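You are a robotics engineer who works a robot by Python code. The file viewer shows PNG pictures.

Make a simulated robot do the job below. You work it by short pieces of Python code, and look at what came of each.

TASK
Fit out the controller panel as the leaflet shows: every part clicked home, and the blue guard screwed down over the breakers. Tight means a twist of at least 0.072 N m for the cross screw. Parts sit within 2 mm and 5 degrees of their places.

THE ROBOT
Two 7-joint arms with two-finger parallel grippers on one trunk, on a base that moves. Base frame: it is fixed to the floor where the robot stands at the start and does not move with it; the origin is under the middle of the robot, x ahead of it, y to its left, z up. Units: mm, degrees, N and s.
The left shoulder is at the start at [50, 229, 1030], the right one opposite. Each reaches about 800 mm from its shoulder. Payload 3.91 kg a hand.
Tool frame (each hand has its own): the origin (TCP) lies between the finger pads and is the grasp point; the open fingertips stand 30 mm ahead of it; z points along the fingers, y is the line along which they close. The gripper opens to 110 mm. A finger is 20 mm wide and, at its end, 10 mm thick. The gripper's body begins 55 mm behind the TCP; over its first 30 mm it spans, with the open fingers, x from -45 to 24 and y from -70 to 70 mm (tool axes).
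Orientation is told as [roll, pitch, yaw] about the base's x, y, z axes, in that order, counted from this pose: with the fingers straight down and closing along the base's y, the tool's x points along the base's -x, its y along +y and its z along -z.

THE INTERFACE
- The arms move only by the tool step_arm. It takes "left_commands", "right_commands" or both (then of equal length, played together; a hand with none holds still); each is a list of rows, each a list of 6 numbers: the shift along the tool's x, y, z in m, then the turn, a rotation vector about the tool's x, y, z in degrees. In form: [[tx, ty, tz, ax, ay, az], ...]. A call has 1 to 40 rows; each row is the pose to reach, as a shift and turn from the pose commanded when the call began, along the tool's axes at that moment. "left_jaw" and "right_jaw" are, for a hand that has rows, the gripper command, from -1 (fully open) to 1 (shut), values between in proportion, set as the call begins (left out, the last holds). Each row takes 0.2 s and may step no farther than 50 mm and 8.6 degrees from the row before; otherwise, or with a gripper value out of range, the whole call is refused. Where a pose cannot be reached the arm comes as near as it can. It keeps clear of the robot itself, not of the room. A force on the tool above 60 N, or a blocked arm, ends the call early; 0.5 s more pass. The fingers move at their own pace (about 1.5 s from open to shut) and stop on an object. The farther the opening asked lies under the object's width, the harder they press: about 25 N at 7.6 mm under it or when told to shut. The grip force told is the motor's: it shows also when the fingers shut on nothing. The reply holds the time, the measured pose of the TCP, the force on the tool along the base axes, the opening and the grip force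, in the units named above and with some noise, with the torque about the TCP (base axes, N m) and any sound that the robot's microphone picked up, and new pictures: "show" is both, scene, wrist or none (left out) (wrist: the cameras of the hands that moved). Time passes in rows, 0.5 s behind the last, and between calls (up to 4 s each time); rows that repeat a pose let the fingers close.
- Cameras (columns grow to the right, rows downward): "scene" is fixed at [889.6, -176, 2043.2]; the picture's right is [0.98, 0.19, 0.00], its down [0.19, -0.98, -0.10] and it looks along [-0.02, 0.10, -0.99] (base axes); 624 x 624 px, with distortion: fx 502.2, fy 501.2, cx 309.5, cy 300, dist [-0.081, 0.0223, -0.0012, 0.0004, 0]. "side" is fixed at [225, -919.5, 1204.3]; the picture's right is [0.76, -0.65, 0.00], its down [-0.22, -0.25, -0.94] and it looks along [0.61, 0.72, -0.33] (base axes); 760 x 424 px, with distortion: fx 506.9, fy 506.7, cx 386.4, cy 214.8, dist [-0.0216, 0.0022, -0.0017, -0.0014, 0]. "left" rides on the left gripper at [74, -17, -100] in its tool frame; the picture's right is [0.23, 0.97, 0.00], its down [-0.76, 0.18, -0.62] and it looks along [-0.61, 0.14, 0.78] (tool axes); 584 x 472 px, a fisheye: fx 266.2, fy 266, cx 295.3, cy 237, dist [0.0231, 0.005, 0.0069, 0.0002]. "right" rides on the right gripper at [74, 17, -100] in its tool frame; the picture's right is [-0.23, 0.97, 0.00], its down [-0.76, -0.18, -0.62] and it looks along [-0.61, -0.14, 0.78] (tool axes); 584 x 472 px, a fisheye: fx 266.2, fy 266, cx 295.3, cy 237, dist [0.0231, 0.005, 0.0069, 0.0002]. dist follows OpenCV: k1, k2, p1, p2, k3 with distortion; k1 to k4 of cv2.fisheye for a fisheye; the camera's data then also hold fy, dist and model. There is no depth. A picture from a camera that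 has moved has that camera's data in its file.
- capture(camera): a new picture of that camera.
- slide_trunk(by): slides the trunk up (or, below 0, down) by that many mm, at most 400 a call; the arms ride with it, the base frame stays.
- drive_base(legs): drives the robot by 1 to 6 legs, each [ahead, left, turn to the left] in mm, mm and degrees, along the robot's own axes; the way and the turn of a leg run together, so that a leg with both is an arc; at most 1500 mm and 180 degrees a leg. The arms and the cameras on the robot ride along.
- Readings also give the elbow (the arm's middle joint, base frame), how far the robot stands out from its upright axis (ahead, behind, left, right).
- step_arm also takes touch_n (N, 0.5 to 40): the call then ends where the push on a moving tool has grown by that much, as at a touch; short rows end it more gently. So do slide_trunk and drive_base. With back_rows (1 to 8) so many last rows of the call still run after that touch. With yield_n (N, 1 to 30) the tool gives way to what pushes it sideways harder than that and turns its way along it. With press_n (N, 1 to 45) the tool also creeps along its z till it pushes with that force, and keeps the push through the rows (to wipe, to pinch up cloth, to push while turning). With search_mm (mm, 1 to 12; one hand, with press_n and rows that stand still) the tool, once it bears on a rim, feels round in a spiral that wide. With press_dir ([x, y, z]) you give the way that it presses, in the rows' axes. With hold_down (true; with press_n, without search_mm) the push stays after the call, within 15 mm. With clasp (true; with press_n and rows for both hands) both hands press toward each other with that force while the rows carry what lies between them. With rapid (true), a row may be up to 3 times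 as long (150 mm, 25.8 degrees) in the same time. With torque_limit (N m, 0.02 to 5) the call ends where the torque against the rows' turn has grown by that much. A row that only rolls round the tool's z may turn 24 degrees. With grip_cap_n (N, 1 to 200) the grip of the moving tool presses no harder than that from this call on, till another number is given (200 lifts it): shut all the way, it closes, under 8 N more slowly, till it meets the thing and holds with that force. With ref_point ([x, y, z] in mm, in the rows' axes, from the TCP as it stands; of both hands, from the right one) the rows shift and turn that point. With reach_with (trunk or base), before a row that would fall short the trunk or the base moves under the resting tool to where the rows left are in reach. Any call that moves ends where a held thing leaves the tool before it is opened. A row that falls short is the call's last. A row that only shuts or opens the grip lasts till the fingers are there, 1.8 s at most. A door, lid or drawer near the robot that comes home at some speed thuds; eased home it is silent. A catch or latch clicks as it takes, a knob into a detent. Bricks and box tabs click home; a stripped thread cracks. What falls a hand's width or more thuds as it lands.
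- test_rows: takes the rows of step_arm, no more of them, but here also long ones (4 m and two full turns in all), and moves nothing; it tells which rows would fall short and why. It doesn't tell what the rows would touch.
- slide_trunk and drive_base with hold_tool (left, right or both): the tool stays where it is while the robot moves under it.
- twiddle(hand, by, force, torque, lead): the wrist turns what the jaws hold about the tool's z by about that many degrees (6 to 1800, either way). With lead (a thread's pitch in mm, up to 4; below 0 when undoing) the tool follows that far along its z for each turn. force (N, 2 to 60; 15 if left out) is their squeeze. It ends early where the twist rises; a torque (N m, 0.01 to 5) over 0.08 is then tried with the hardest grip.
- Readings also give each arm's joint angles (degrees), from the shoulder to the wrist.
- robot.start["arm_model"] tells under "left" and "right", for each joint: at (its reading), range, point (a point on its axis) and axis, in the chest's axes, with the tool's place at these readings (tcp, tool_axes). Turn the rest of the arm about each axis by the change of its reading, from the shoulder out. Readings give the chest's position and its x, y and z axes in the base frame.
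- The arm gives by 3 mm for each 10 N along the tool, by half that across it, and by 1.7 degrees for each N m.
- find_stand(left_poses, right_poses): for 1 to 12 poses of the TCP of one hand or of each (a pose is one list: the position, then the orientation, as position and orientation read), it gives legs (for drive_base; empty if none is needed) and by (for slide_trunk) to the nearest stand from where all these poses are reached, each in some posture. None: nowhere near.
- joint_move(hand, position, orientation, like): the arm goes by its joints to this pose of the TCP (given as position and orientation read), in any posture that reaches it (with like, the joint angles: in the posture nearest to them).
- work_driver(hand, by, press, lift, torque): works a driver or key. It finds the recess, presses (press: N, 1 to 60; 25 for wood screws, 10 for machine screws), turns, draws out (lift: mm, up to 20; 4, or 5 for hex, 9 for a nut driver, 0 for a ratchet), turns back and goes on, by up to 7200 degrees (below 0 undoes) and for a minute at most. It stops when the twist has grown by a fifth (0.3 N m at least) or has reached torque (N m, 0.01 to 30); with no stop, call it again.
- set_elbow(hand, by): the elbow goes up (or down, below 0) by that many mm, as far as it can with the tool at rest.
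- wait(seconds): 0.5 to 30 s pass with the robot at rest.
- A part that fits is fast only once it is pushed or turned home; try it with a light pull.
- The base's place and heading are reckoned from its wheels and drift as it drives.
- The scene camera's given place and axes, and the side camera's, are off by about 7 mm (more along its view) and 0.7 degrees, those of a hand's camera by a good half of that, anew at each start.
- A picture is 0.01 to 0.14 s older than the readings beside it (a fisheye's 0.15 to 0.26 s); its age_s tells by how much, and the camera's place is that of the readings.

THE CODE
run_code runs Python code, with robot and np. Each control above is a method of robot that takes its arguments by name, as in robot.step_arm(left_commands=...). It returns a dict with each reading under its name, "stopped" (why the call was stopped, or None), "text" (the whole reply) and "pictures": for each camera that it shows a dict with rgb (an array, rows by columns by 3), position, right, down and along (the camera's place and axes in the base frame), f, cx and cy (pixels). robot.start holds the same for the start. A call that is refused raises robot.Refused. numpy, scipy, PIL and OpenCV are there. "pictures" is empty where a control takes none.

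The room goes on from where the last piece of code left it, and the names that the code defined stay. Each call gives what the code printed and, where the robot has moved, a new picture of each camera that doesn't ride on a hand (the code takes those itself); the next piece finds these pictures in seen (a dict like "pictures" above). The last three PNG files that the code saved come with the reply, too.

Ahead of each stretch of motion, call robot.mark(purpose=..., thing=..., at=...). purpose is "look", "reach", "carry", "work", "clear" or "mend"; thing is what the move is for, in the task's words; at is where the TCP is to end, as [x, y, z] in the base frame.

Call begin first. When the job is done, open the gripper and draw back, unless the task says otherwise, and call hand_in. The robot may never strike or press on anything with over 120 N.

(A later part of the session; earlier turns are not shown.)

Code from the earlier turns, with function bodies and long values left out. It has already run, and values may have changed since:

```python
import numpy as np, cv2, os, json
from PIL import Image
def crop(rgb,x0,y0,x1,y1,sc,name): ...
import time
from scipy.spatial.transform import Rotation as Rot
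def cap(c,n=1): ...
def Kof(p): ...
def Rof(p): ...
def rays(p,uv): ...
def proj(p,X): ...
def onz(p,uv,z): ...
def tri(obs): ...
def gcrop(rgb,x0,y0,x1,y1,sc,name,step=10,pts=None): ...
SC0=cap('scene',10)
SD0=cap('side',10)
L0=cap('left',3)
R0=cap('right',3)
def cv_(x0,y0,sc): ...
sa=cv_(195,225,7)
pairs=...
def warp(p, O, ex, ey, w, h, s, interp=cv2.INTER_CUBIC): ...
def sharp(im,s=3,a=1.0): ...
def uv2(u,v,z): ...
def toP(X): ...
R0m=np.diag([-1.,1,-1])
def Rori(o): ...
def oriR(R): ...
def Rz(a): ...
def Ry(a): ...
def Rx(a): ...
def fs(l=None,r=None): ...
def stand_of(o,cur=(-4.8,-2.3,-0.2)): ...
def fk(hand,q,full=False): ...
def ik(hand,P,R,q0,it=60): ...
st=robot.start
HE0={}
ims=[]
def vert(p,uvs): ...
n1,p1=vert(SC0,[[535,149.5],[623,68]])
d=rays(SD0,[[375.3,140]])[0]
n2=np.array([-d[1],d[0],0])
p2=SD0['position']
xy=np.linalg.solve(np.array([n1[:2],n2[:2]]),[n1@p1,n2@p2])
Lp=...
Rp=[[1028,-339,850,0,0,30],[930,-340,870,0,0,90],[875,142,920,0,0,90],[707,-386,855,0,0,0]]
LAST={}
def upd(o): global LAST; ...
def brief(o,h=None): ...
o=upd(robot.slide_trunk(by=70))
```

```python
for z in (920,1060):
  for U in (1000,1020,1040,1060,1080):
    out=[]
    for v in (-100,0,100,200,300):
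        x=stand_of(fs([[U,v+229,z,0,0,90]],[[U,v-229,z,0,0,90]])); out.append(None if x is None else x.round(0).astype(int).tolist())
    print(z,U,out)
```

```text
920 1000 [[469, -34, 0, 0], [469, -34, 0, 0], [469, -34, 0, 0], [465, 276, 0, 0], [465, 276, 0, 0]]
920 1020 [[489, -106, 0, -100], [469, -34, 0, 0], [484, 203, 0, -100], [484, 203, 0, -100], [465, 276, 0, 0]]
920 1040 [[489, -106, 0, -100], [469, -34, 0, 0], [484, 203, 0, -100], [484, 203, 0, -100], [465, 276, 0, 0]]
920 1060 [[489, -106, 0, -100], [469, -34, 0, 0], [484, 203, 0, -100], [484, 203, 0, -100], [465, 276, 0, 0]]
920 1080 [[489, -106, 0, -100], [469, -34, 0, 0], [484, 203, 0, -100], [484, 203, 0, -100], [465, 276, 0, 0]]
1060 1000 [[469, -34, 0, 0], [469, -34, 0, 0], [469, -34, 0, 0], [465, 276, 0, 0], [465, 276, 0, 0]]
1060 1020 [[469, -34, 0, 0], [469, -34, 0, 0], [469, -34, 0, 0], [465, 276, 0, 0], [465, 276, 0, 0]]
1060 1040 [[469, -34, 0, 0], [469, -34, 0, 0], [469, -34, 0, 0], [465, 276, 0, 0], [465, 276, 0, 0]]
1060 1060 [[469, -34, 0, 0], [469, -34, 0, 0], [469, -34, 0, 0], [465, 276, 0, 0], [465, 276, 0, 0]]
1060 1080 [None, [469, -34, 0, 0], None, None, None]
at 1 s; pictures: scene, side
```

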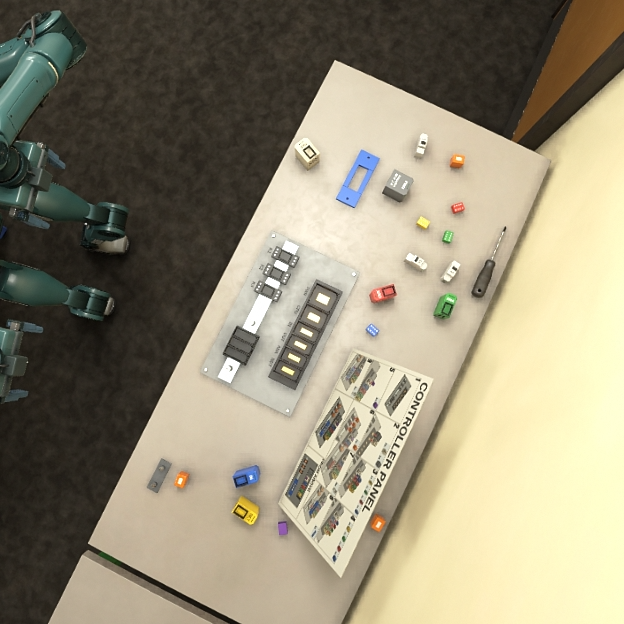

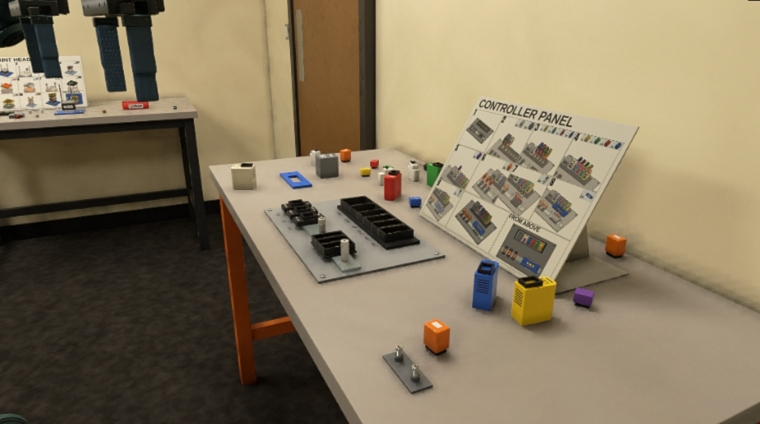

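```python
def leg_to(u,v,hd):
    x,y,h=LAST['robot x, y, heading']; T=uv2(u,v,0); d=Rz(-h)@(T-np.array([x,y,0])); th=np.radians(hd-15-h)
    if abs(th)<1e-4: return [float(d[0]),float(d[1]),0.]
    V=np.array([[np.sin(th),-(1-np.cos(th))],[1-np.cos(th),np.sin(th)]])/th
    a=np.linalg.solve(V,d[:2]); return [float(a[0]),float(a[1]),float(np.degrees(th))]
lg=leg_to(465,140,0); print(lg)
robot.mark(purpose='reach',thing='grey PWR module',at=[float(x) for x in uv2(822,172,1166)])
o=upd(robot.drive_base(legs=[lg])); print(o['text'])
x,y,h=o['robot x, y, heading']; print(toP([x,y,0]),h+15)
L1=cap('left',2); R1=cap('right',2)
Image.fromarray(cv2.resize(L1['rgb'][:330],None,fx=2.4,fy=2.4,interpolation=cv2.INTER_CUBIC)).save('a.png')
Image.fromarray(cv2.resize(R1['rgb'][:330],None,fx=2.4,fy=2.4,interpolation=cv2.INTER_CUBIC)).save('b.png')
```

```text
[484.95925027967513, 82.08665901724677, -14.800000000000002]
clock: 4.4
left_position: [828.1, -44.5, 1165.3]
left_orientation: [0.0, 0.0, -14.5]
left_wrist_force: [-0.3, -0.7, -0.1]
left_torque: [0.02, 0.0, 0.02]
left_grip_width: 110.1
left_gripper_force: 0.1
left_joint angles: [111.9, 16.2, -67.2, 94.9, -64.1, 115.0, -91.0]
left_elbow: [871.9, 221.3, 1222.7]
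right_position: [780.9, -357.1, 1162.1]
right_orientation: [0.0, 0.1, -14.6]
right_wrist_force: [1.1, 0.1, -1.2]
right_torque: [0.0, 0.02, 0.02]
right_grip_width: 110.0
right_gripper_force: 0.0
right_joint angles: [127.7, 56.5, -91.3, 99.8, 117.4, -115.3, 49.3]
right_elbow: [552.2, -495.8, 1219.1]
trunk travel left (down, up): [-321.0, 182.0]
robot x, y, heading: [478.9, 17.1, -14.6]
stands out: [434.0, 295.0, 362.0, 540.0]
chest position: [479.1, 15.9, 1100.8]
chest axes: [[0.968, -0.2511, 0.0004], [0.2511, 0.968, 0.0001], [-0.0004, 0.0, 1.0]]
[458.16 140.47   0.  ] 0.40000000000000036
at 4 s; pictures: scene, side, a.png, b.png
```

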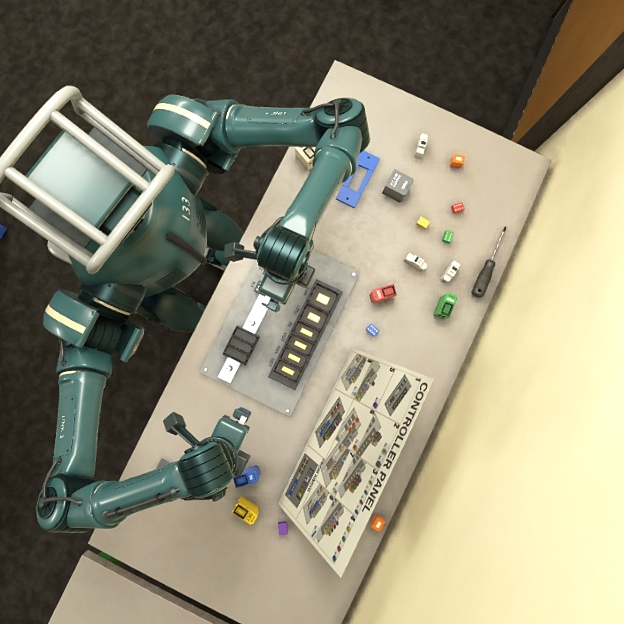

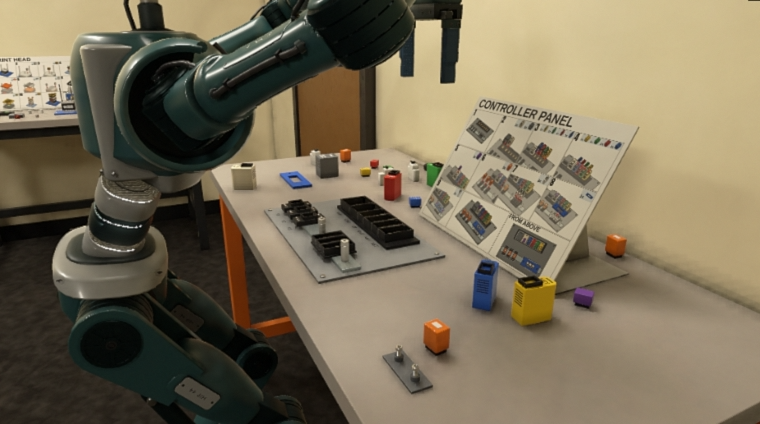

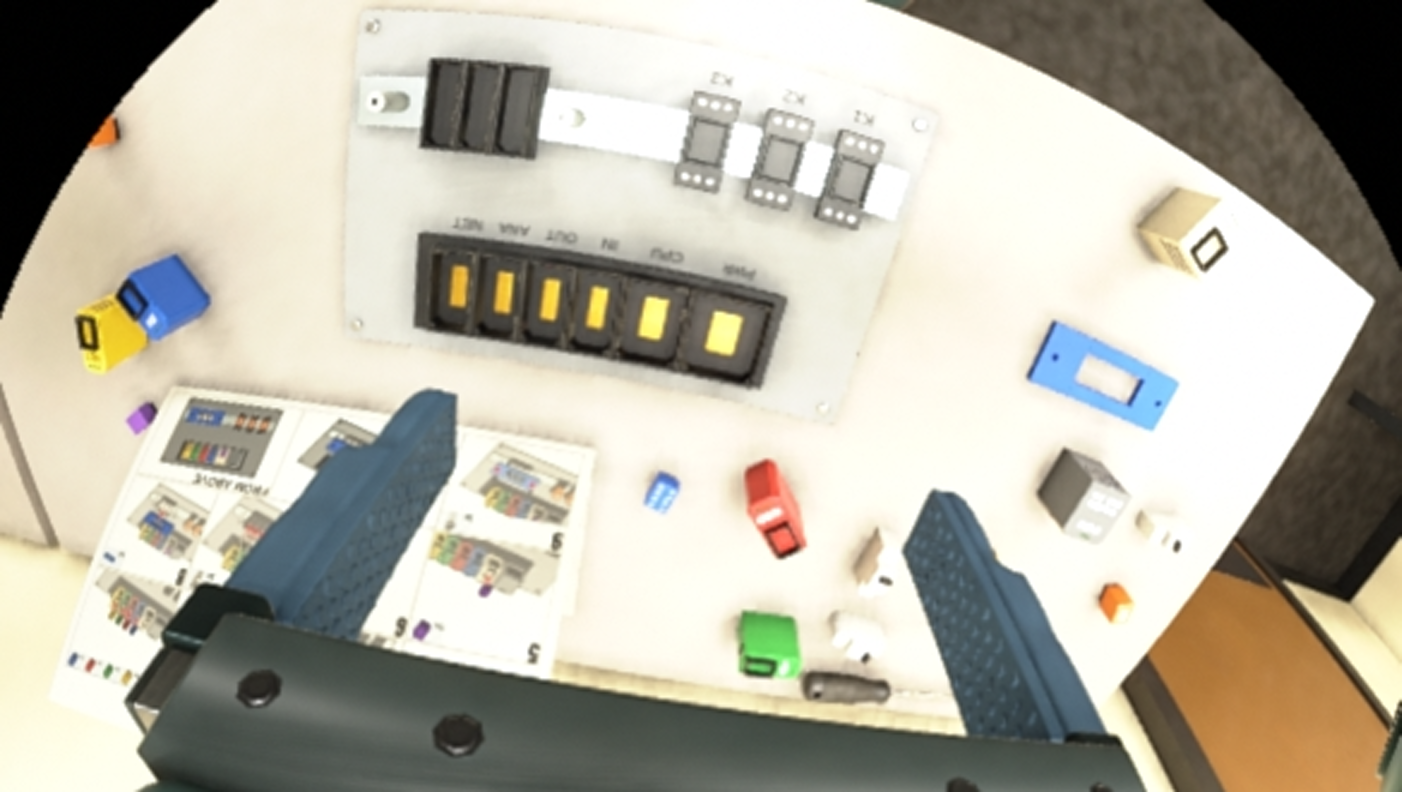

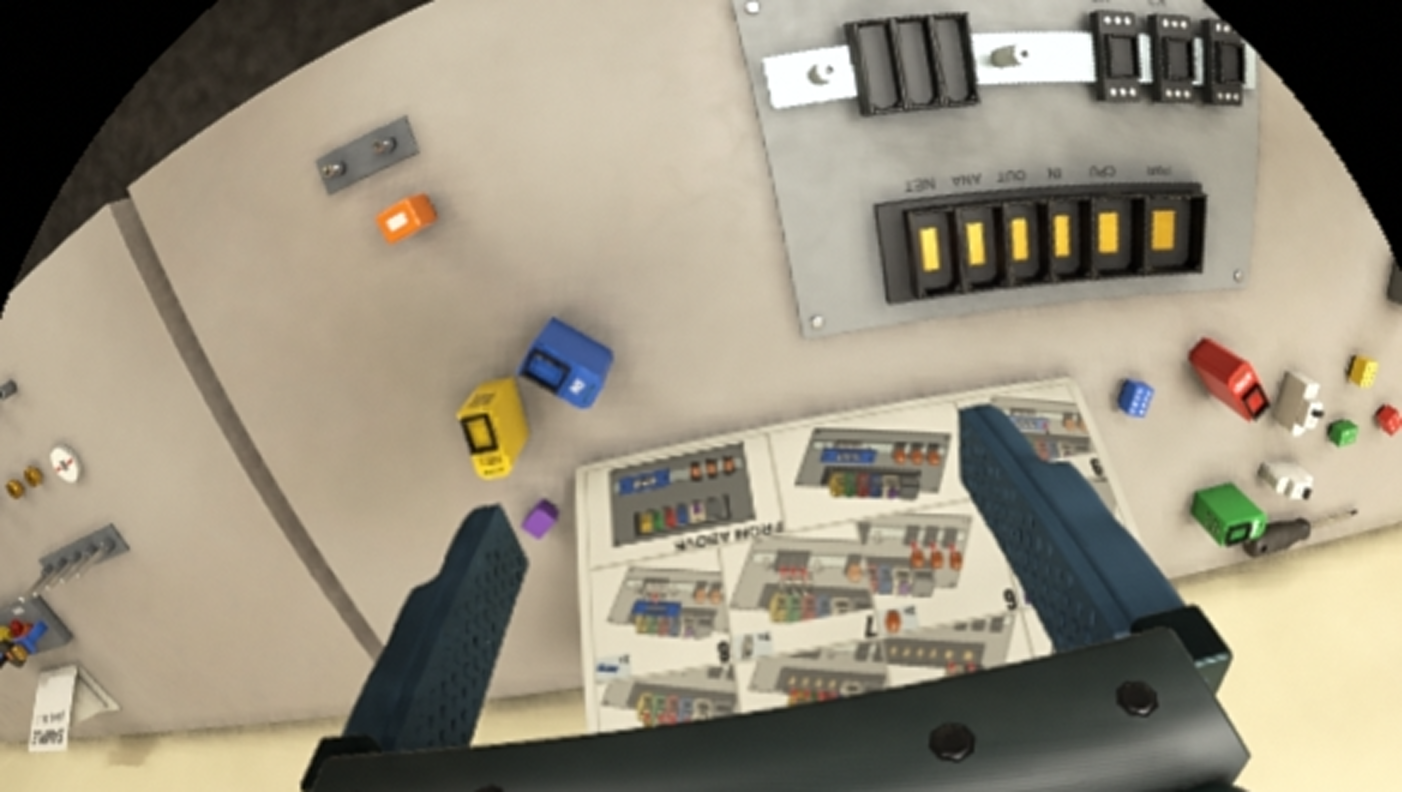

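```python
from scipy.optimize import least_squares
from scipy import ndimage as ndi
RP=Rz(15)   # base -> panel frame
def henom(h):
    s=-1 if h=='left' else 1
    al=np.array([-74,-17*s,95.]); al/=np.linalg.norm(al); rt=np.array([-17*s,74,0.]); rt/=np.linalg.norm(rt)
    return np.array([74,17*s,-100.]),np.array([rt,np.cross(al,rt),al]).T
VIEWS={}; OBS={}; LM={}; FING=[]; STAND='A'
CAL={'left':np.zeros(6),'right':np.zeros(6),'scene':np.zeros(6),'side':np.zeros(6)}; SOFF={'A':np.zeros(3)}; DV={}
def rv(w): return Rot.from_rotvec(np.radians(w)).as_matrix()
def addview(name,cam,pic=None,n=2,o=None):
    p=pic or cap(cam,n); V=dict(pic=p,cam=cam,stand=STAND)
    C=RP@p['position']; Rc=RP@Rof(p)
    if cam in('left','right'):
        o=o or LAST
        t,r=henom(cam); R1_=Rc@r.T; P1=C-R1_@t
        P2=RP@np.array(o[cam+'_position']); R2=RP@Rori(o[cam+'_orientation'])
        w=Rot.from_matrix(R1_.T@R2).as_rotvec(); V['dis']=np.r_[R2.T@(P1-P2),np.degrees(w)]
        if np.linalg.norm(P1-P2)<3: V['P']=(P1+P2)/2; V['R']=R1_@Rot.from_rotvec(w/2).as_matrix()
        else: V['P']=P1; V['R']=R1_
        V['w']=o[cam+'_grip_width']
    else: V['P']=C; V['R']=Rc
    VIEWS[name]=V; DV[name]=np.zeros(6); return V
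PIV=np.array([850,100,815.])
def s2w(P,R,so):
    Rs=Rz(so[2]); return Rs@(P-PIV)+PIV+np.r_[so[:2],0],Rs@R
def w2s(P,R,so):
    Rs=Rz(-so[2]); return Rs@(P-PIV-np.r_[so[:2],0])+PIV,Rs@R
def toolpose(name,dv=None,so=None):
    V=VIEWS[name]; dv=DV[name] if dv is None else dv
    return s2w(V['P']+dv[:3],rv(dv[3:])@V['R'],SOFF[V['stand']] if so is None else so)
def camof(name,cal=None,dv=None,so=None):
    V=VIEWS[name]; c=CAL[V['cam']] if cal is None else cal; p=dict(V['pic'])
    if V['cam'] in('left','right'):
        P,R=toolpose(name,dv,so); t,r=henom(V['cam']); C=P+R@(t+c[:3]); Rc=R@rv(c[3:])@r
    else: C=V['P']+c[:3]; Rc=rv(c[3:])@V['R']
    p['position']=C; p['right'],p['down'],p['along']=Rc.T; return p
def toolcam(h,pic,c=None):
    c=CAL[h] if c is None else c; t,r=henom(h); p=dict(pic); p['position']=t+c[:3]; p['right'],p['down'],p['along']=(rv(c[3:])@r).T; return p
def ortho(name,u0,u1,v0,v1,z,s): return warp(camof(name),[u1,v1,z],[0,-1,0],[-1,0,0],v1-v0,u1-u0,s)
def blob(name,X,r=5,chan='white',s=5):
    p=camof(name); X=np.array(X,float)
    for it in range(3):
        im=warp(p,X+[r,r,0],[0,-1,0],[-1,0,0],2*r,2*r,s).astype(float)
        g={'white':im.mean(2),'dark':-im.mean(2),'gold':im[...,0]+im[...,1]}[chan]
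        n=g.shape[0]; yy,xx=np.mgrid[:n,:n]; rr=np.hypot(yy-(n-1)/2,xx-(n-1)/2)/s
        hi=np.percentile(g[rr<r*.5],90); lo=np.percentile(g[rr<r],25)
        lab,_=ndi.label((g>(hi+lo)/2)&(rr<r)); 
        if lab.max()==0: return None
        cnt=np.bincount(lab[rr<r*.5],minlength=2); cnt[0]=0; m=lab==cnt.argmax()
        X=X+[-(yy[m].mean()-(n-1)/2)/s,-(xx[m].mean()-(n-1)/2)/s,0]
    return proj(p,X)[0]
def BA(free=None,verbose=True,zs=None):
    names=[n for n in VIEWS if any(k[0]==n for k in OBS)]
    hv=[n for n in names if VIEWS[n]['cam'] in('left','right')]
    lms=sorted({k[1] for k in OBS}); cams=list(CAL); sts=[s for s in SOFF if s!='A']
    for l in lms:
        if l not in LM: LM[l]=tri([(camof(n),OBS[(n,l)][:2]) for n in names if (n,l) in OBS])[0]
    li={l:i for i,l in enumerate(lms)}
    per={n:(np.array([li[l] for l in lms if (n,l) in OBS]),np.array([OBS[(n,l)] for l in lms if (n,l) in OBS])) for n in names}
    x0=np.r_[np.concatenate([CAL[c] for c in cams]),np.concatenate([DV[n] for n in hv]),np.concatenate([SOFF[s] for s in sts]+[[]]),np.concatenate([LM[l] for l in lms])]
    def un(x):
        cal={c:x[6*i:6*i+6] for i,c in enumerate(cams)}; k=24
        dv={n:x[k+6*i:k+6*i+6] for i,n in enumerate(hv)}; k+=6*len(hv)
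        so={s:x[k+3*i:k+3*i+3] for i,s in enumerate(sts)}; so['A']=np.zeros(3); k+=3*len(sts)
        return cal,dv,so,x[k:].reshape(-1,3)
    def res(x,split=False):
        cal,dv,so,L=un(x); out={}
        for n in names:
            V=VIEWS[n]; p=camof(n,cal[V['cam']],dv.get(n),so[V['stand']]); i,ob=per[n]
            e=((proj(p,L[i])-ob[:,:2])/ob[:,2:3]).ravel(); out[n]=e/(1+(e/3)**2)**.25
        out['fing']=np.concatenate([(proj(toolcam(h,L0,cal[h]),X)[0]-uv)/sg for h,X,uv,sg in FING])
        out['prior']=np.concatenate([cal[c]/(np.array([3,3,3,.4,.4,.4]) if c in('left','right') else np.array([8,8,8,.7,.7,.7])) for c in cams]+[dv[n]/np.array([.4,.4,.4,.07,.07,.07]) for n in hv]+[so[s]/np.array([15,15,1.5]) for s in sts])
        out['same']=np.concatenate([[0.]]+[(lambda z:(z-z.mean())/.15)(np.array([L[li[l],2] for l in g if l in li])) for g in SAMEZ if any(l in li for l in g)])
        return out if split else np.concatenate(list(out.values()))
    r=least_squares(res,x0,method='lm',max_nfev=12*len(x0))
    cal,dv,so,L=un(r.x); CAL.update(cal); DV.update(dv); SOFF.update(so)
    for l in lms: LM[l]=L[li[l]]
    if verbose:
        sd=np.sqrt(np.diag(np.linalg.inv(r.jac.T@r.jac)))
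        for i,c in enumerate(cams): print(c,CAL[c],'+-',sd[6*i:6*i+6])
        print({k:round(float(np.sqrt(np.mean(v**2))),2) for k,v in res(r.x,True).items()},SOFF)
for h,pts in(('left',[(10,-55,190.3,163),(-10,-55,190,194.5),(10,55,387.5,203),(-10,55,375,229.5)]),('right',[(10,-55,207.8,209.3),(-10,-55,219.7,234.3),(10,55,398.6,169.7),(-10,55,399,200.3)])):
    for x,y,a,b in pts: FING.append((h,np.array([x,y,30.]),np.array([a,b]),0.8))
addview('SC0','scene',SC0); addview('SD0','side',SD0); print(addview('L1','left',L1)['dis'],addview('R1','right',R1)['dis'])
q=cv_(0,0,2.4)
def ob(n,l,uv,s=.5): OBS[(n,l)]=np.r_[uv,s]
for k,(a,b) in pairs.items():
    if k in('A','C','D','post2','post1','bpNETfront','bpNETback','guard1','guard2','guard3','guard4','cpu_sock','red_sock','blue_plug','relay1top','relay2top','relay3top','blue_sock','yel_sock','holder1','holder2','holder3','leafTL','leafTR','leafBL'):
        if not k.startswith('post'): ob('SC0',k,a)
        ob('SD0',k,b)
ob('SC0','B',sa(1112,343))
G=['PWR','CPU','IN','OUT','ANA','NET']
for l,x in zip(G,[(896,518),(832,650),(780,750),(738,842),(694,930),(650,1020)]): ob('SC0','g'+l,sa(*x),.3)
for l,x in zip(G,[(724,333),(654,317),(597,306),(550,298),(503,292),(458,286)]): ob('L1','g'+l,q(*x),.3)
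for l,x in zip(G[::-1],[(930,249),(976,243),(1020,239),(1062,235),(1108,232),(1163,230)]): ob('R1','g'+l,q(*x),.5)
TN=[f'K{k}{s}{i}' for k in(1,2,3) for s in 'nf' for i in(0,1,2)]
for l,x in zip(TN,[(578,170),(569,190),(560,209),(705,232),(696,251),(686,271),(518,290),(508,310),(498,330),(645,351),(635,371),(626,391),(458,412),(448,432),(438,451),(584,470),(575,492),(565,512)]): ob('SC0',l,sa(*x),.3)
for l,x in zip(TN,[(875,148),(861,145),(846,142),(853,219),(839,216),(824,212),(805,126),(790,122),(775,120),(786,200),(772,197),(757,195),(732,106),(716,104),(701,102),(712,182),(697,180),(683,177)]): ob('L1',l,q(*x),.3)
for l,x in zip(TN[12:],[(1128,21),(1115,20),(1101,20),(1135,93),(1122,92),(1110,92)]): ob('R1',l,q(*x),.3)
for l,x in dict(A=(919,124),B=(822,407),C=(374,26),D=(357,324),post2=(375,101),cpu_sock=(1210,249),guard1=(1057,321),guard2=(1029,380),guard3=(1179,384),guard4=(1155,431),leafBL=(596,447),yel_sock=(88,332),red_sock=(785,539)).items(): ob('L1',l,q(*x))
for l,x in dict(C=(752,6),D=(817,321),B=(1238,274),post2=(828,69),post1=(1024,54),relay2top=(396,221),blue_sock=(547,369),yel_sock=(480,432),holder1=(317,160),holder2=(330,195),holder3=(408,116),leafBL=(1072,378),red_sock=(1256,402)).items(): ob('R1',l,q(*x))
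SAMEZ=[['A','B','C','D'],TN,['g'+l for l in G],['post1','post2'],['guard1','guard2','guard3','guard4'],['holder1','holder2','holder3'],['red_sock','blue_sock','yel_sock'],['relay1top','relay2top','relay3top']]
t=time.time(); BA(); print(time.time()-t)
for l in LM: print(l,LM[l],end='; ')
```

```text
[ 2.12  0.63 -1.53 -0.02 -0.05  0.16] [-1.34  0.27 -0.69  0.04 -0.06 -0.18]
left [-2.76  4.62  4.59  0.11  0.09  0.17] +- [0.6  0.49 0.58 0.13 0.22 0.15]
right [ 2.31 -3.33  2.37  0.02  0.1   0.36] +- [0.65 0.53 0.58 0.15 0.22 0.15]
scene [ 0.86 -2.93 -0.45  0.4   0.15  0.09] +- [5.13 4.04 3.23 0.19 0.25 0.14]
side [-1.36  2.61 -6.43 -0.56 -0.11  0.02] +- [2.78 3.85 1.89 0.08 0.14 0.15]
{'SC0': 0.88, 'SD0': 0.53, 'L1': 0.67, 'R1': 0.82, 'fing': 0.53, 'prior': 0.57, 'same': 0.08} {'A': array([0., 0., 0.])}
5.551116943359375
A [690.06 289.49 805.83]; B [913.96 289.62 805.84]; C [690.69 -84.17 805.84]; D [915.34 -83.67 805.84]; K1f0 [768.03 261.24 823.69]; K1f1 [768.69 252.2  823.69]; K1f2 [769.05 242.28 823.69]; K1n0 [717.6  261.03 823.69]; K1n1 [718.46 252.1  823.69]; K1n2 [719.49 242.6  823.69]; K2f0 [768.2  214.78 823.69]; K2f1 [768.6  205.73 823.69]; K2f2 [769.56 196.52 823.7 ]; K2n0 [717.55 213.68 823.69]; K2n1 [717.71 204.32 823.69]; K2n2 [718.71 195.24 823.69]; K3f0 [768.66 166.45 823.73]; K3f1 [768.87 156.82 823.71]; K3f2 [768.97 147.56 823.68]; K3n0 [717.77 166.32 823.69]; K3n1 [718.17 156.41 823.66]; K3n2 [718.66 147.26 823.65]; blue_plug [1014.79  183.47  822.82]; blue_sock [ 889.46 -268.21  863.8 ]; bpNETback [909.24 -29.65 810.16]; bpNETfront [836.94 -31.15 808.46]; cpu_sock [684.4  507.43 862.9 ]; gANA [872.74  38.09 813.82]; gCPU [872.17 148.21 813.8 ]; gIN [871.91 107.5  813.82]; gNET [872.97   3.41 813.82]; gOUT [872.36  72.79 813.81]; gPWR [872.52 199.63 813.81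]; guard1 [788.82 447.47 804.24]; guard2 [841.81 447.3  804.23]; guard3 [792.22 595.41 804.26]; guard4 [843.61 595.83 804.26]; holder1 [ 690.34 -405.09  800.51]; holder2 [ 719.22 -405.05  800.53]; holder3 [ 690.64 -324.47  800.5 ]; leafBL [992.09 122.02 804.97]; leafTL [1141.46  124.8  1061.29]; leafTR [1143.13 -292.97 1062.27]; post1 [743.76  70.46 850.67]; post2 [743.62 -53.68 850.67]; red_sock [1005.31  279.72  863.81]; relay1top [1025.75  668.51  838.42]; relay2top [ 760.54 -341.7   838.42]; relay3top [1223.76 -225.46  838.4 ]; yel_sock [ 920.39 -331.82  863.83];
at 4 s; pictures: none, as the robot has not moved
```

```python
def tile(name,c,z,r=45,s=5,polys=(),label=None,gain=1.,gam=1.):
    im=ortho(name,c[0]-r,c[0]+r,c[1]-r,c[1]+r,z,s)
    if gam!=1 or gain!=1: im=np.clip(255*(im/255.)**gam*gain,0,255).astype(np.uint8)
    im=np.ascontiguousarray(im)
    f=lambda u,v:(int(round((c[1]+r-v)*s*16-8)),int(round((c[0]+r-u)*s*16-8)))
    for k in range(int(np.ceil((c[1]-r)/10))*10,int(c[1]+r),10):
        X=int((c[1]+r-k)*s); cv2.line(im,(X,0),(X,6),(255,0,255)); 
        if k%20==0: cv2.putText(im,str(k),(X-14,18),0,.38,(255,0,255))
    for k in range(int(np.ceil((c[0]-r)/10))*10,int(c[0]+r),10):
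        Y=int((c[0]+r-k)*s); cv2.line(im,(0,Y),(6,Y),(255,0,255))
        if k%20==0: cv2.putText(im,str(k),(8,Y+4),0,.38,(255,0,255))
    for pl in polys:
        cv2.polylines(im,[np.array([f(*x[:2]) for x in pl],np.int32)],True,(0,255,255),1,cv2.LINE_AA,4)
    cv2.putText(im,label or f'{name} z{z:.0f}',(30,im.shape[0]-6),0,.45,(255,0,255)); return im
def sheet(ims,nc,fn):
    h=max(i.shape[0] for i in ims); w=max(i.shape[1] for i in ims)
    S=np.zeros((h*(-(-len(ims)//nc)),w*nc,3),np.uint8)
    for k,i in enumerate(ims): S[k//nc*h:k//nc*h+i.shape[0],k%nc*w:k%nc*w+i.shape[1]]=i
    Image.fromarray(S).save(fn)
C0={'PWR':(920,540),'CPU':(675,510),'IN':(900,-262),'OUT':(995,272),'ANA':(1145,315),'NET':(930,-331)}
sheet([tile('SC0',c,859,50,4.5) for c in C0.values()],3,'a.png')
sheet([tile('L1',C0['PWR'],859,50,4.5),tile('L1',C0['CPU'],859,50,4.5),tile('R1',C0['IN'],859,50,4.5),tile('L1',(872,170),814,50,4.5,gam=.6),tile('L1',(745,200),824,50,4.5),tile('R1',(745,8),824,50,4.5,gam=.6)],3,'b.png')
```

```text
at 4 s; pictures: a.png, b.png
```

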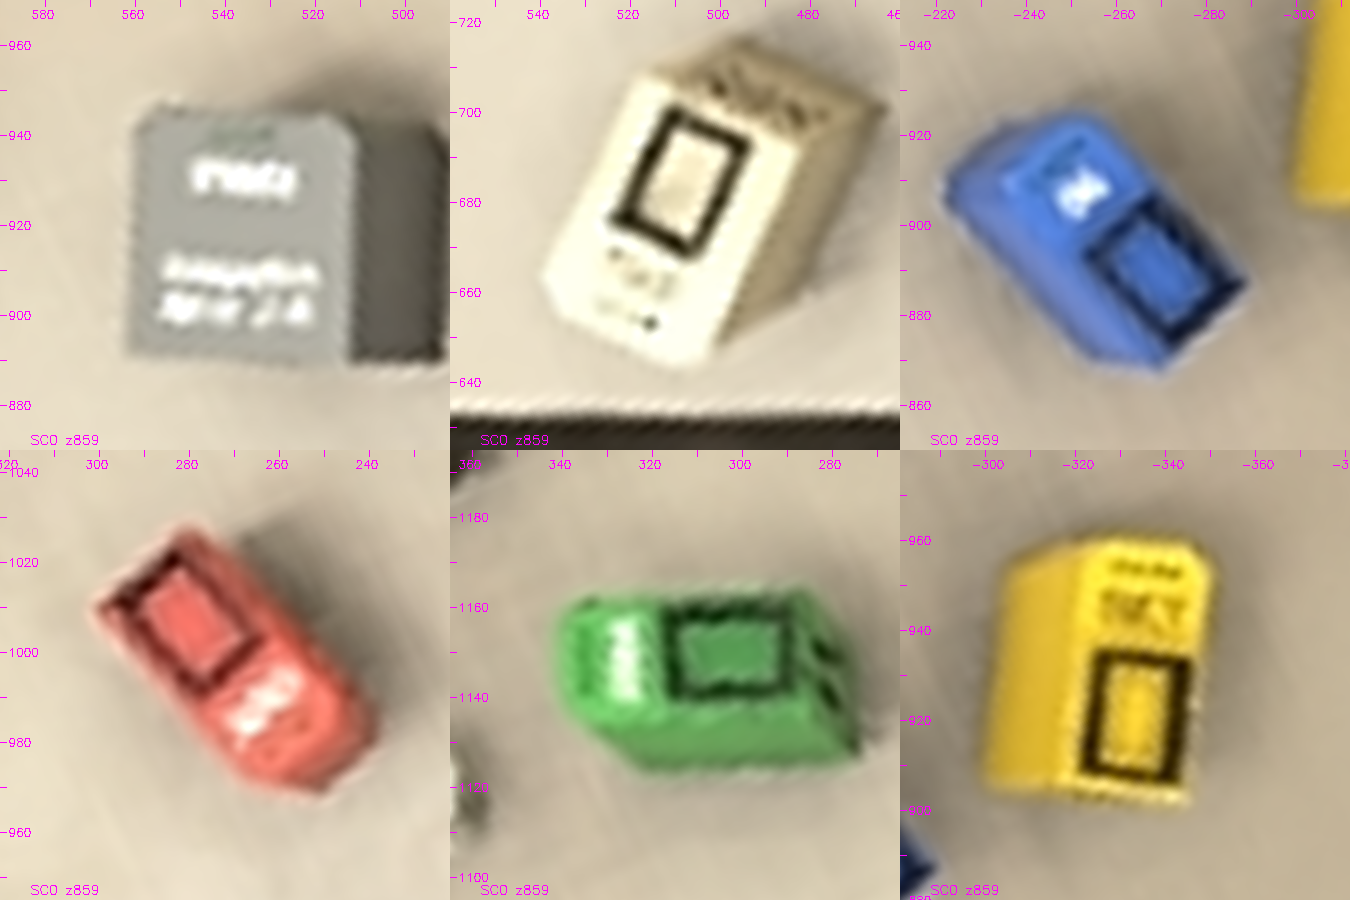

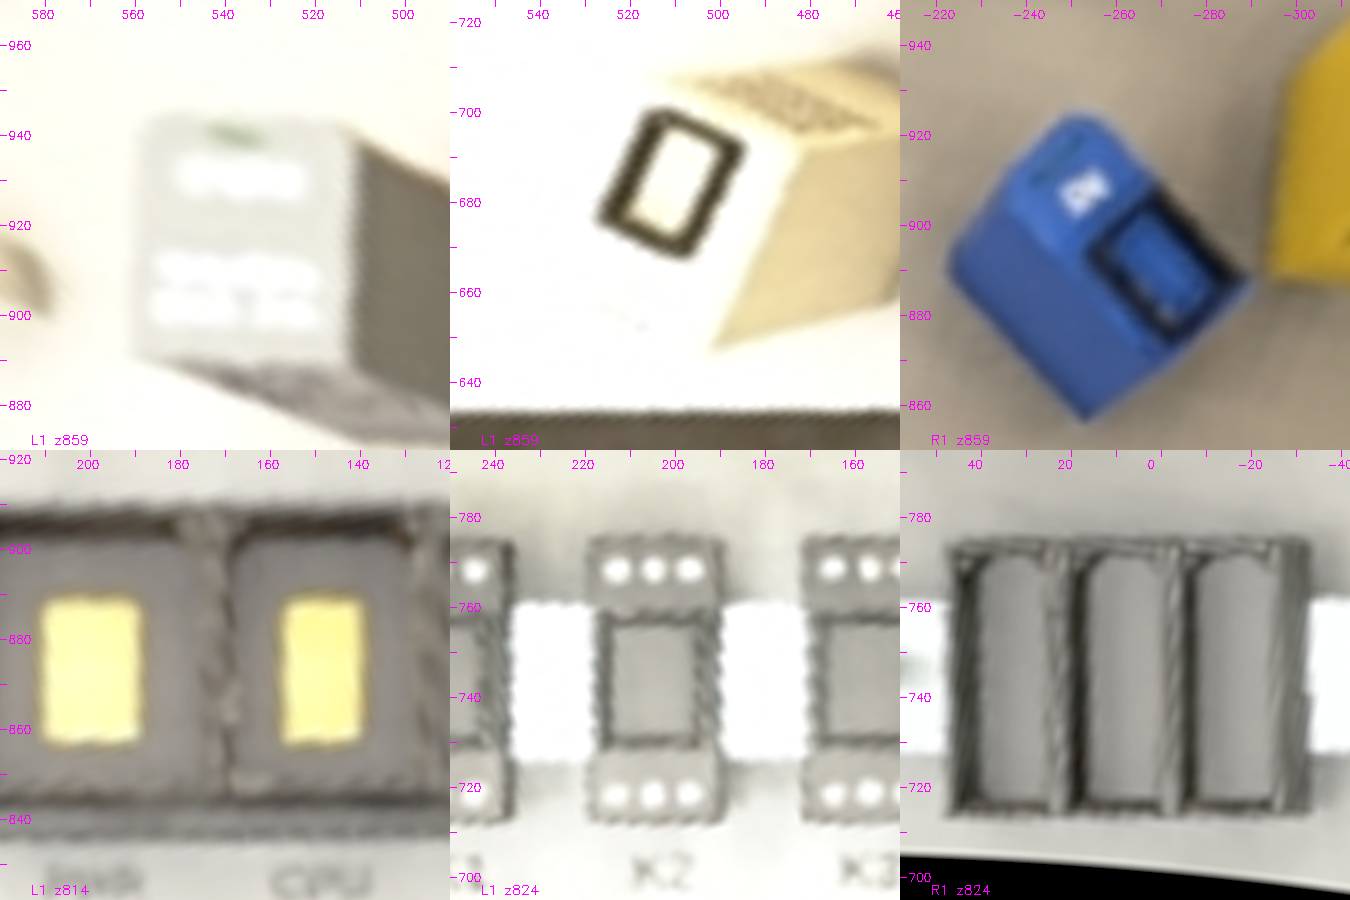

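```python
def RT(psi,tilt=0.): return Rz(psi)@Ry(tilt)@R0m      # panel frame; tilt<0: fingers point along the hand's forward (away from its camera)
def jaw(w): return float(np.clip(1-w/55.,-1,1))
EST={}; CMD={}
def meas(h,o=None):
    o=o or LAST; return s2w(RP@np.array(o[h+'_position']),RP@Rori(o[h+'_orientation']),SOFF[STAND])
def cur(h):
    e=EST.get(h)
    if isinstance(e,str): return toolpose(e)
    return e if e is not None else meas(h)
def psi_of(R): return np.degrees(np.arctan2(-R[0,1],R[1,1]))
def tiltv(R): return np.degrees(R[:2,2])
def plan(start,wps,win=.5,n=None):
    # wps: (P,R,speed mm/s); returns list of (P,R) per 0.2 s row, corners rounded
    Ps=[np.array(start[0],float)]+[np.array(w[0],float) for w in wps]; Rs=[start[1]]+[w[1] for w in wps]
    ws=[Rot.from_matrix(Rs[i+1]@Rs[i].T).as_rotvec() for i in range(len(wps))]
    T=np.array([max(np.linalg.norm(Ps[i+1]-Ps[i])/wps[i][2],np.degrees(np.linalg.norm(ws[i]))/41.,.05) for i in range(len(wps))])
    tk=np.r_[0,np.cumsum(T)]; tot=tk[-1]+win; N=max(int(np.ceil(tot/.2-1e-6)),n or 0); out=[]
    for t in np.linspace(0,tot,N+1)[1:]:
        ts=t-np.linspace(0,win,21); fr=np.clip((ts[:,None]-tk[:-1])/T,0,1).mean(0)
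        P=Ps[0]+fr@np.diff(Ps,axis=0); R=Rs[0]
        for f,w in zip(fr,ws): R=Rot.from_rotvec(f*w).as_matrix()@R
        out.append((P,R))
    return out
def torows(start,path):
    P0,R0_=start
    return [[float(x) for x in np.r_[R0_.T@(P-P0)/1000,np.degrees(Rot.from_matrix(R0_.T@R).as_rotvec())]] for P,R in path]
def base(P): return [round(float(x),1) for x in RP.T@w2s(np.array(P,float),np.eye(3),SOFF[STAND])[0]]
def chest():
    return s2w(RP@np.array(LAST['chest position']),RP@np.array(LAST['chest axes']).T,SOFF[STAND])
def simq(h,path,q=None):
    C,Rc=chest(); q=np.array(LAST[h+'_joint angles'] if q is None else q); out=[]
    for P,R in path:
        q,e=ik(h,Rc.T@(P-C),Rc.T@R,q); pts=fk(h,q,True)[2]; out.append((q,e,C+Rc@pts[3]))
    return out
def go(purpose,thing,left=None,right=None,lw=None,rw=None,dry=False,win=.5,hold=0,test=True,quiet=False,**kw):
    H={h:w for h,w in(('left',left),('right',right)) if w}
    S={h:cur(h) for h in H}; n=max(len(plan(S[h],H[h],win)) for h in H)
    paths={h:plan(S[h],H[h],win,n) for h in H}
    for h in H: paths[h]+=[paths[h][-1]]*hold
    a={h+'_commands':torows(S[h],paths[h]) for h in H}
    if test or dry:
        t=robot.test_rows(**a)['text']
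        if dry or 'short' in t: print(n,'rows;',t)
        if dry:
            for h in H: s=simq(h,paths[h]); print(h,'q end',s[-1][0].round(0),'elbow',s[-1][2].round(0),'err',round(max(x[1] for x in s),4))
            return paths
        if 'would fall short' in t: raise RuntimeError('short')
    for h,w in(('left',lw),('right',rw)):
        if w is not None: a[h+'_jaw']=jaw(w)
    if purpose: robot.mark(purpose=purpose,thing=thing,at=base(paths[list(H)[0]][-1][0]))
    o=upd(robot.step_arm(**a,**kw))
    for h in H:
        special=o['stopped'] or any(k in kw for k in('press_n','yield_n'))
        EST[h]=None if special else paths[h][-1]; CMD[h]=paths[h][-1]
        if not quiet: rep(h,o)
    ex={k:v for k,v in o.items() if not k.startswith(('left_','right_')) and k not in('text','pictures','clock','chest axes','chest position','stands out','trunk travel left (down, up)','robot x, y, heading') and v}
    if ex: print('  >>',ex)
    return o
def rep(h,o=None):
    o=o or LAST; P,R=meas(h,o)
    print(f"t{o['clock']} {h} P",P,'psi %.1f'%psi_of(R),'z',tiltv(R),'dCMD',P-CMD[h][0] if h in CMD else'','F',RP@np.array(o[h+'_wrist_force']),'M',RP@np.array(o[h+'_torque']),'w',o[h+'_grip_width'],'g',o[h+'_gripper_force'],'q',np.round(o[h+'_joint angles']).astype(int).tolist())
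def look(name,h,n=2):
    V=addview(name,h,n=n); EST[h]=name; print(name,'dis',V['dis']); return V
EST['left']='L1'; EST['right']='R1'
PART={'PWR':[917.5,536,-2.5],'CPU':[675,511,156],'IN':[897,-261,43],'OUT':[997,272,-138],'ANA':[1149,312,90],'NET':[932,-333,-5]}
def hover(k,dpsi,z,tilt=0): p=PART[k]; return np.array([p[0],p[1],z]),RT(p[2]+dpsi,tilt)
Lw=[(np.array([917.5,520,965]),RT(80),220),(*hover('PWR',90,914),120)]
Rw=[(np.array([885,-261,965]),RT(115),220),(*hover('IN',90,918),120)]
go(None,None,Lw,Rw,dry=True);
go(None,None,None,[(np.array([890,-258,965]),RT(-42),220),(*hover('IN',-90,918),120)],dry=True);
```

```text
19 rows; every row is in reach
left q end [ 88.  68. -87.  95. -90.  91. -66.] elbow [ 639.  650. 1098.] err 0.0005
right q end [ 103.   73. -104.  100.   93.  -87. -106.] elbow [ 621. -379. 1121.] err 0.0007
10 rows; every row is in reach
right q end [ 110.   72. -113.  100.   95.  -85.   74.] elbow [ 621. -378. 1132.] err 0.0002
at 4 s; pictures: scene, side
```

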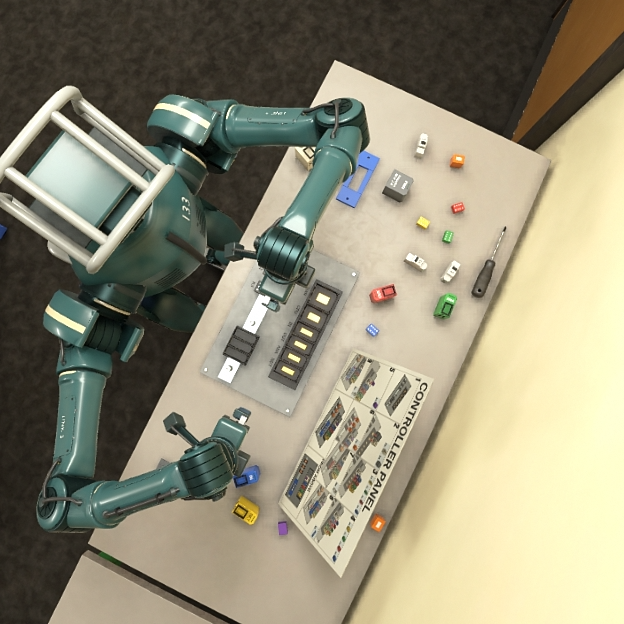

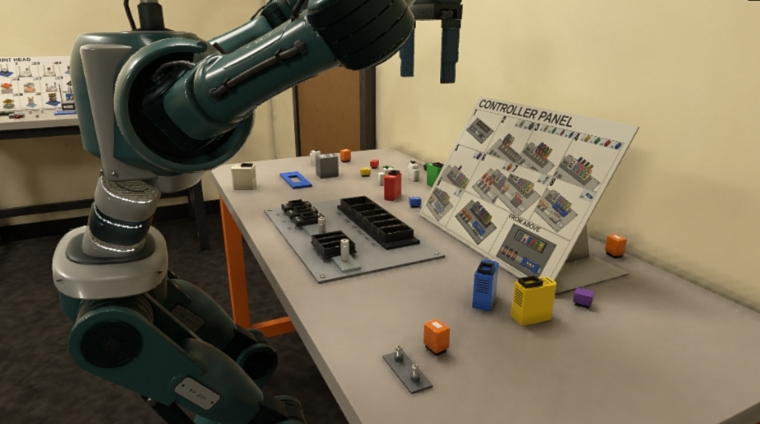

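```python
o=go('reach','grey PWR module (left hand) and blue IN module (right hand)',Lw,Rw,lw=76,rw=76)
look('L2','left'); look('R2','right')
def full(name,fn='a.png',sc=2.2,rows=330):
    Image.fromarray(cv2.resize(VIEWS[name]['pic']['rgb'][:rows],None,fx=sc,fy=sc,interpolation=cv2.INTER_CUBIC)).save(fn)
full('L2','a.png'); full('R2','b.png')
sheet([tile('L2',PART['PWR'],859,45,7),tile('R2',PART['IN'],859,45,7)],2,'c.png')
```

```text
t8.7 left P [918.52 536.2  914.4 ] psi 87.3 z [ 0.2  -0.01] dCMD [1.02 0.2  0.4 ] F [0.36 0.2  0.4 ] M [-0.02 -0.03  0.01] w 75.8 g 0.0 q [100, 68, -103, 95, -87, 86, -67]
t8.7 right P [ 898.03 -261.69  917.8 ] psi 133.1 z [0.21 0.06] dCMD [ 1.03 -0.69 -0.2 ] F [0.7  0.08 0.2 ] M [ 0.03 -0.02  0.01] w 76.2 g 0.1 q [101, 73, -103, 100, 93, -87, -106]
  >> {"left joints allow a turn about the tool's z of": [100.0, -240.0], "right joints allow a turn about the tool's z of": [270.0, -60.0]}
L2 dis [ 1.4  -0.36  1.01 -0.02  0.05  0.29]
R2 dis [-0.74 -1.34  0.51  0.02 -0.1  -0.19]
at 9 s; pictures: scene, side, a.png, b.png, c.png
```

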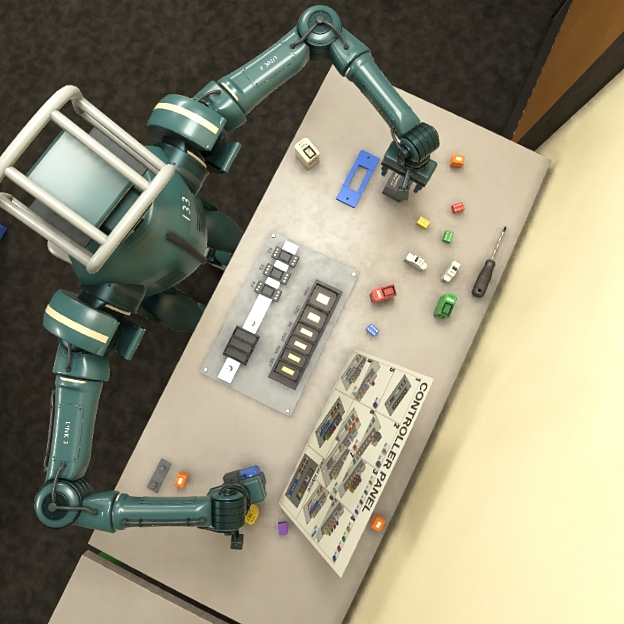

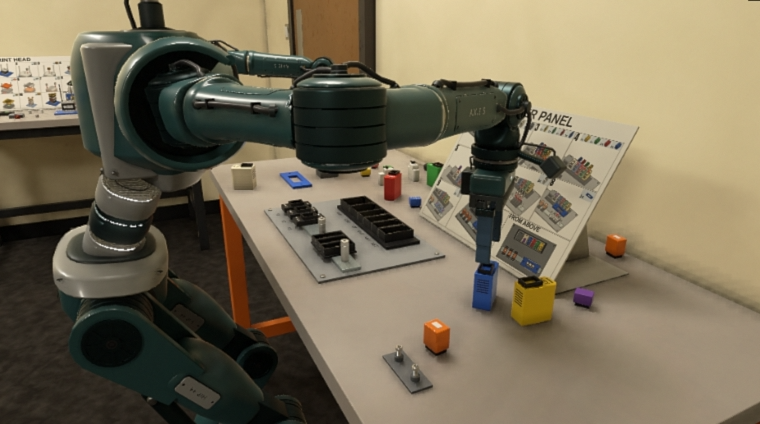

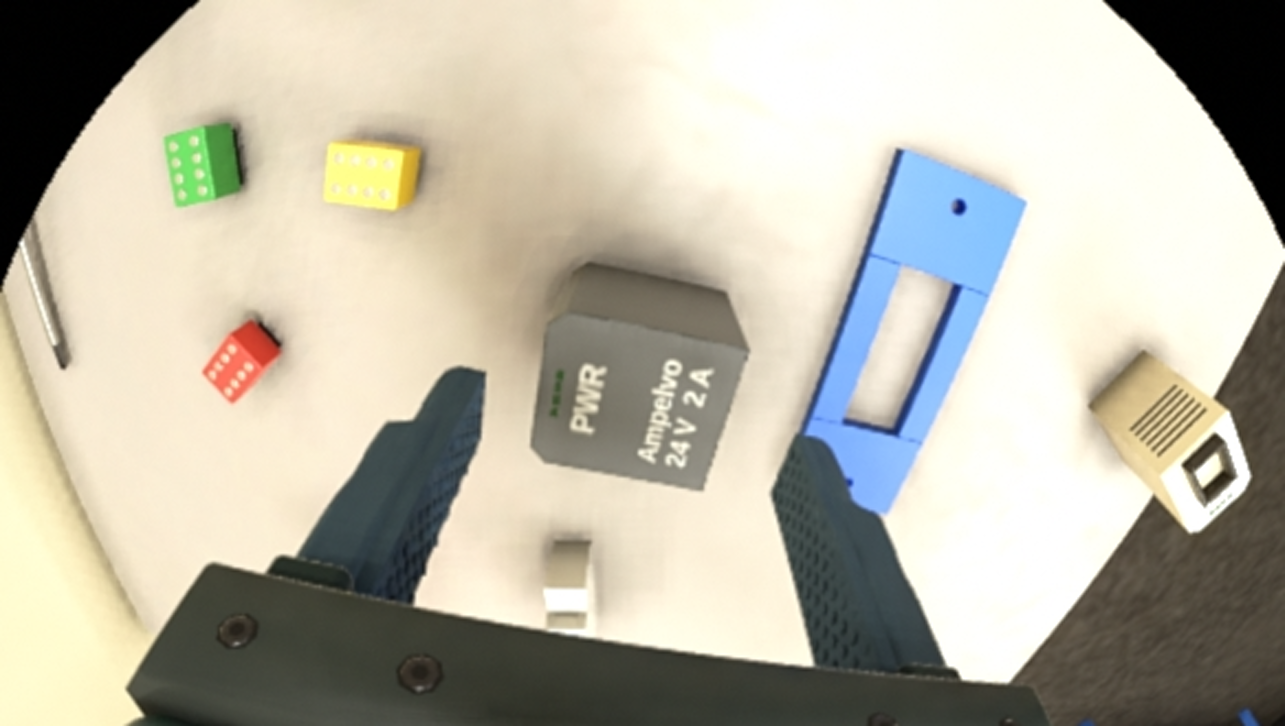

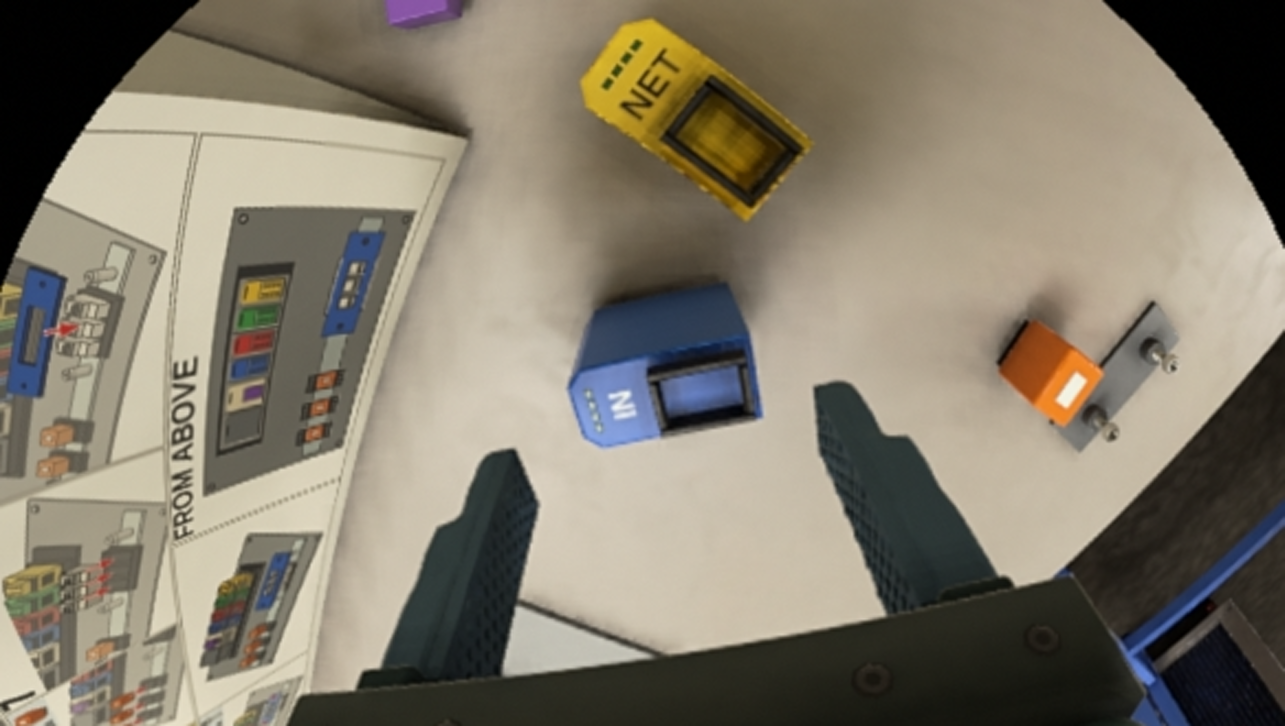

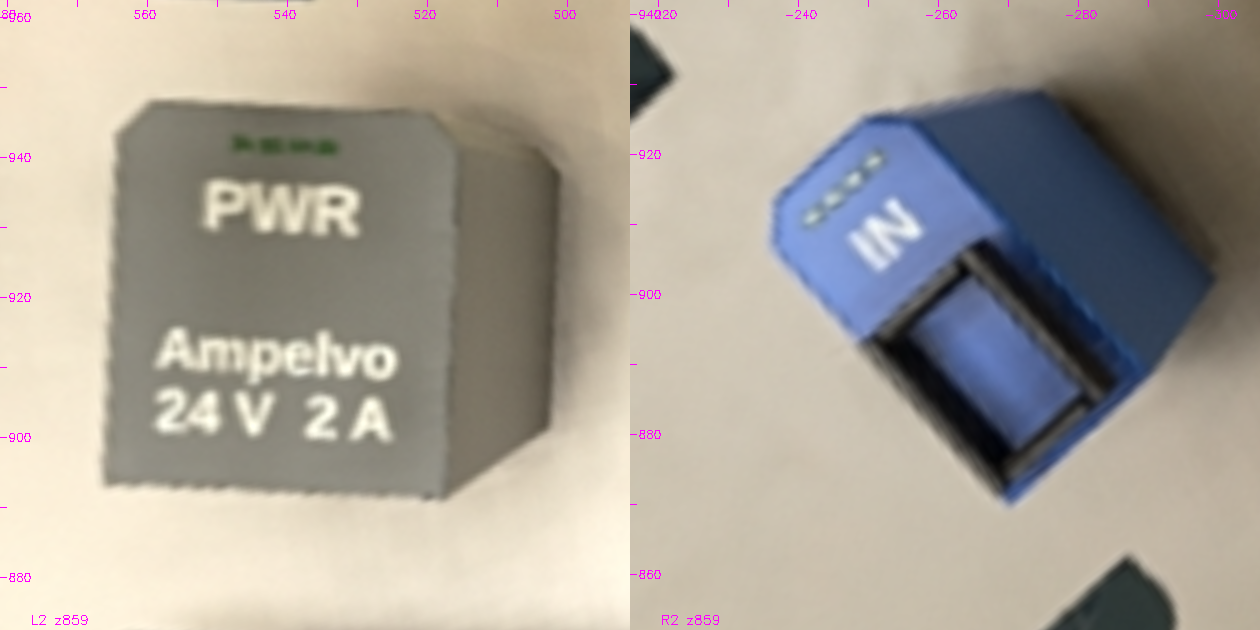

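```python
TL=LM['leafTL'].copy(); lx=LM['leafTR']-TL; lx/=np.linalg.norm(lx); ly=LM['leafBL']-TL; ly-=lx*(ly@lx); ly/=np.linalg.norm(ly)
def leaf(name,x0,y0,x1,y1,s): return sharp(warp(camof(name),TL+lx*x0+ly*y0,lx,ly,x1-x0,y1-y0,s),s*.6,.8)
R2b=cap('right',6); VIEWS['R2']['pic']['rgb']=R2b['rgb']
Image.fromarray(leaf('R2',190,105,420,300,6)).save('a.png')
def fingcrop(name):
    V=VIEWS[name]; p=toolcam(V['cam'],V['pic']); row=[]
    for sg in(-1,1):
        uv=proj(p,[[x,sg*V['w']/2,30] for x in(10,-10)]); c=uv.mean(0).astype(int)
        gcrop((255*(p['rgb']/255.)**.7).astype(np.uint8),c[0]-22,c[1]-25,c[0]+22,c[1]+25,8,'t.png',5 if 0 else 10,uv); row.append(np.array(Image.open('t.png'))); print(name,sg,uv.ravel())
    os.remove('t.png'); return np.hstack(row)
Image.fromarray(np.hstack([fingcrop('L2'),fingcrop('R2')])).save('b.png')
```

```text
L2 -1 [221.59 167.98 218.95 200.21]
L2 1 [360.39 195.74 348.54 224.43]
R2 -1 [233.48 202.19 245.13 229.57]
R2 1 [368.5  174.54 371.3  205.42]
at 9 s; pictures: a.png, b.png
```

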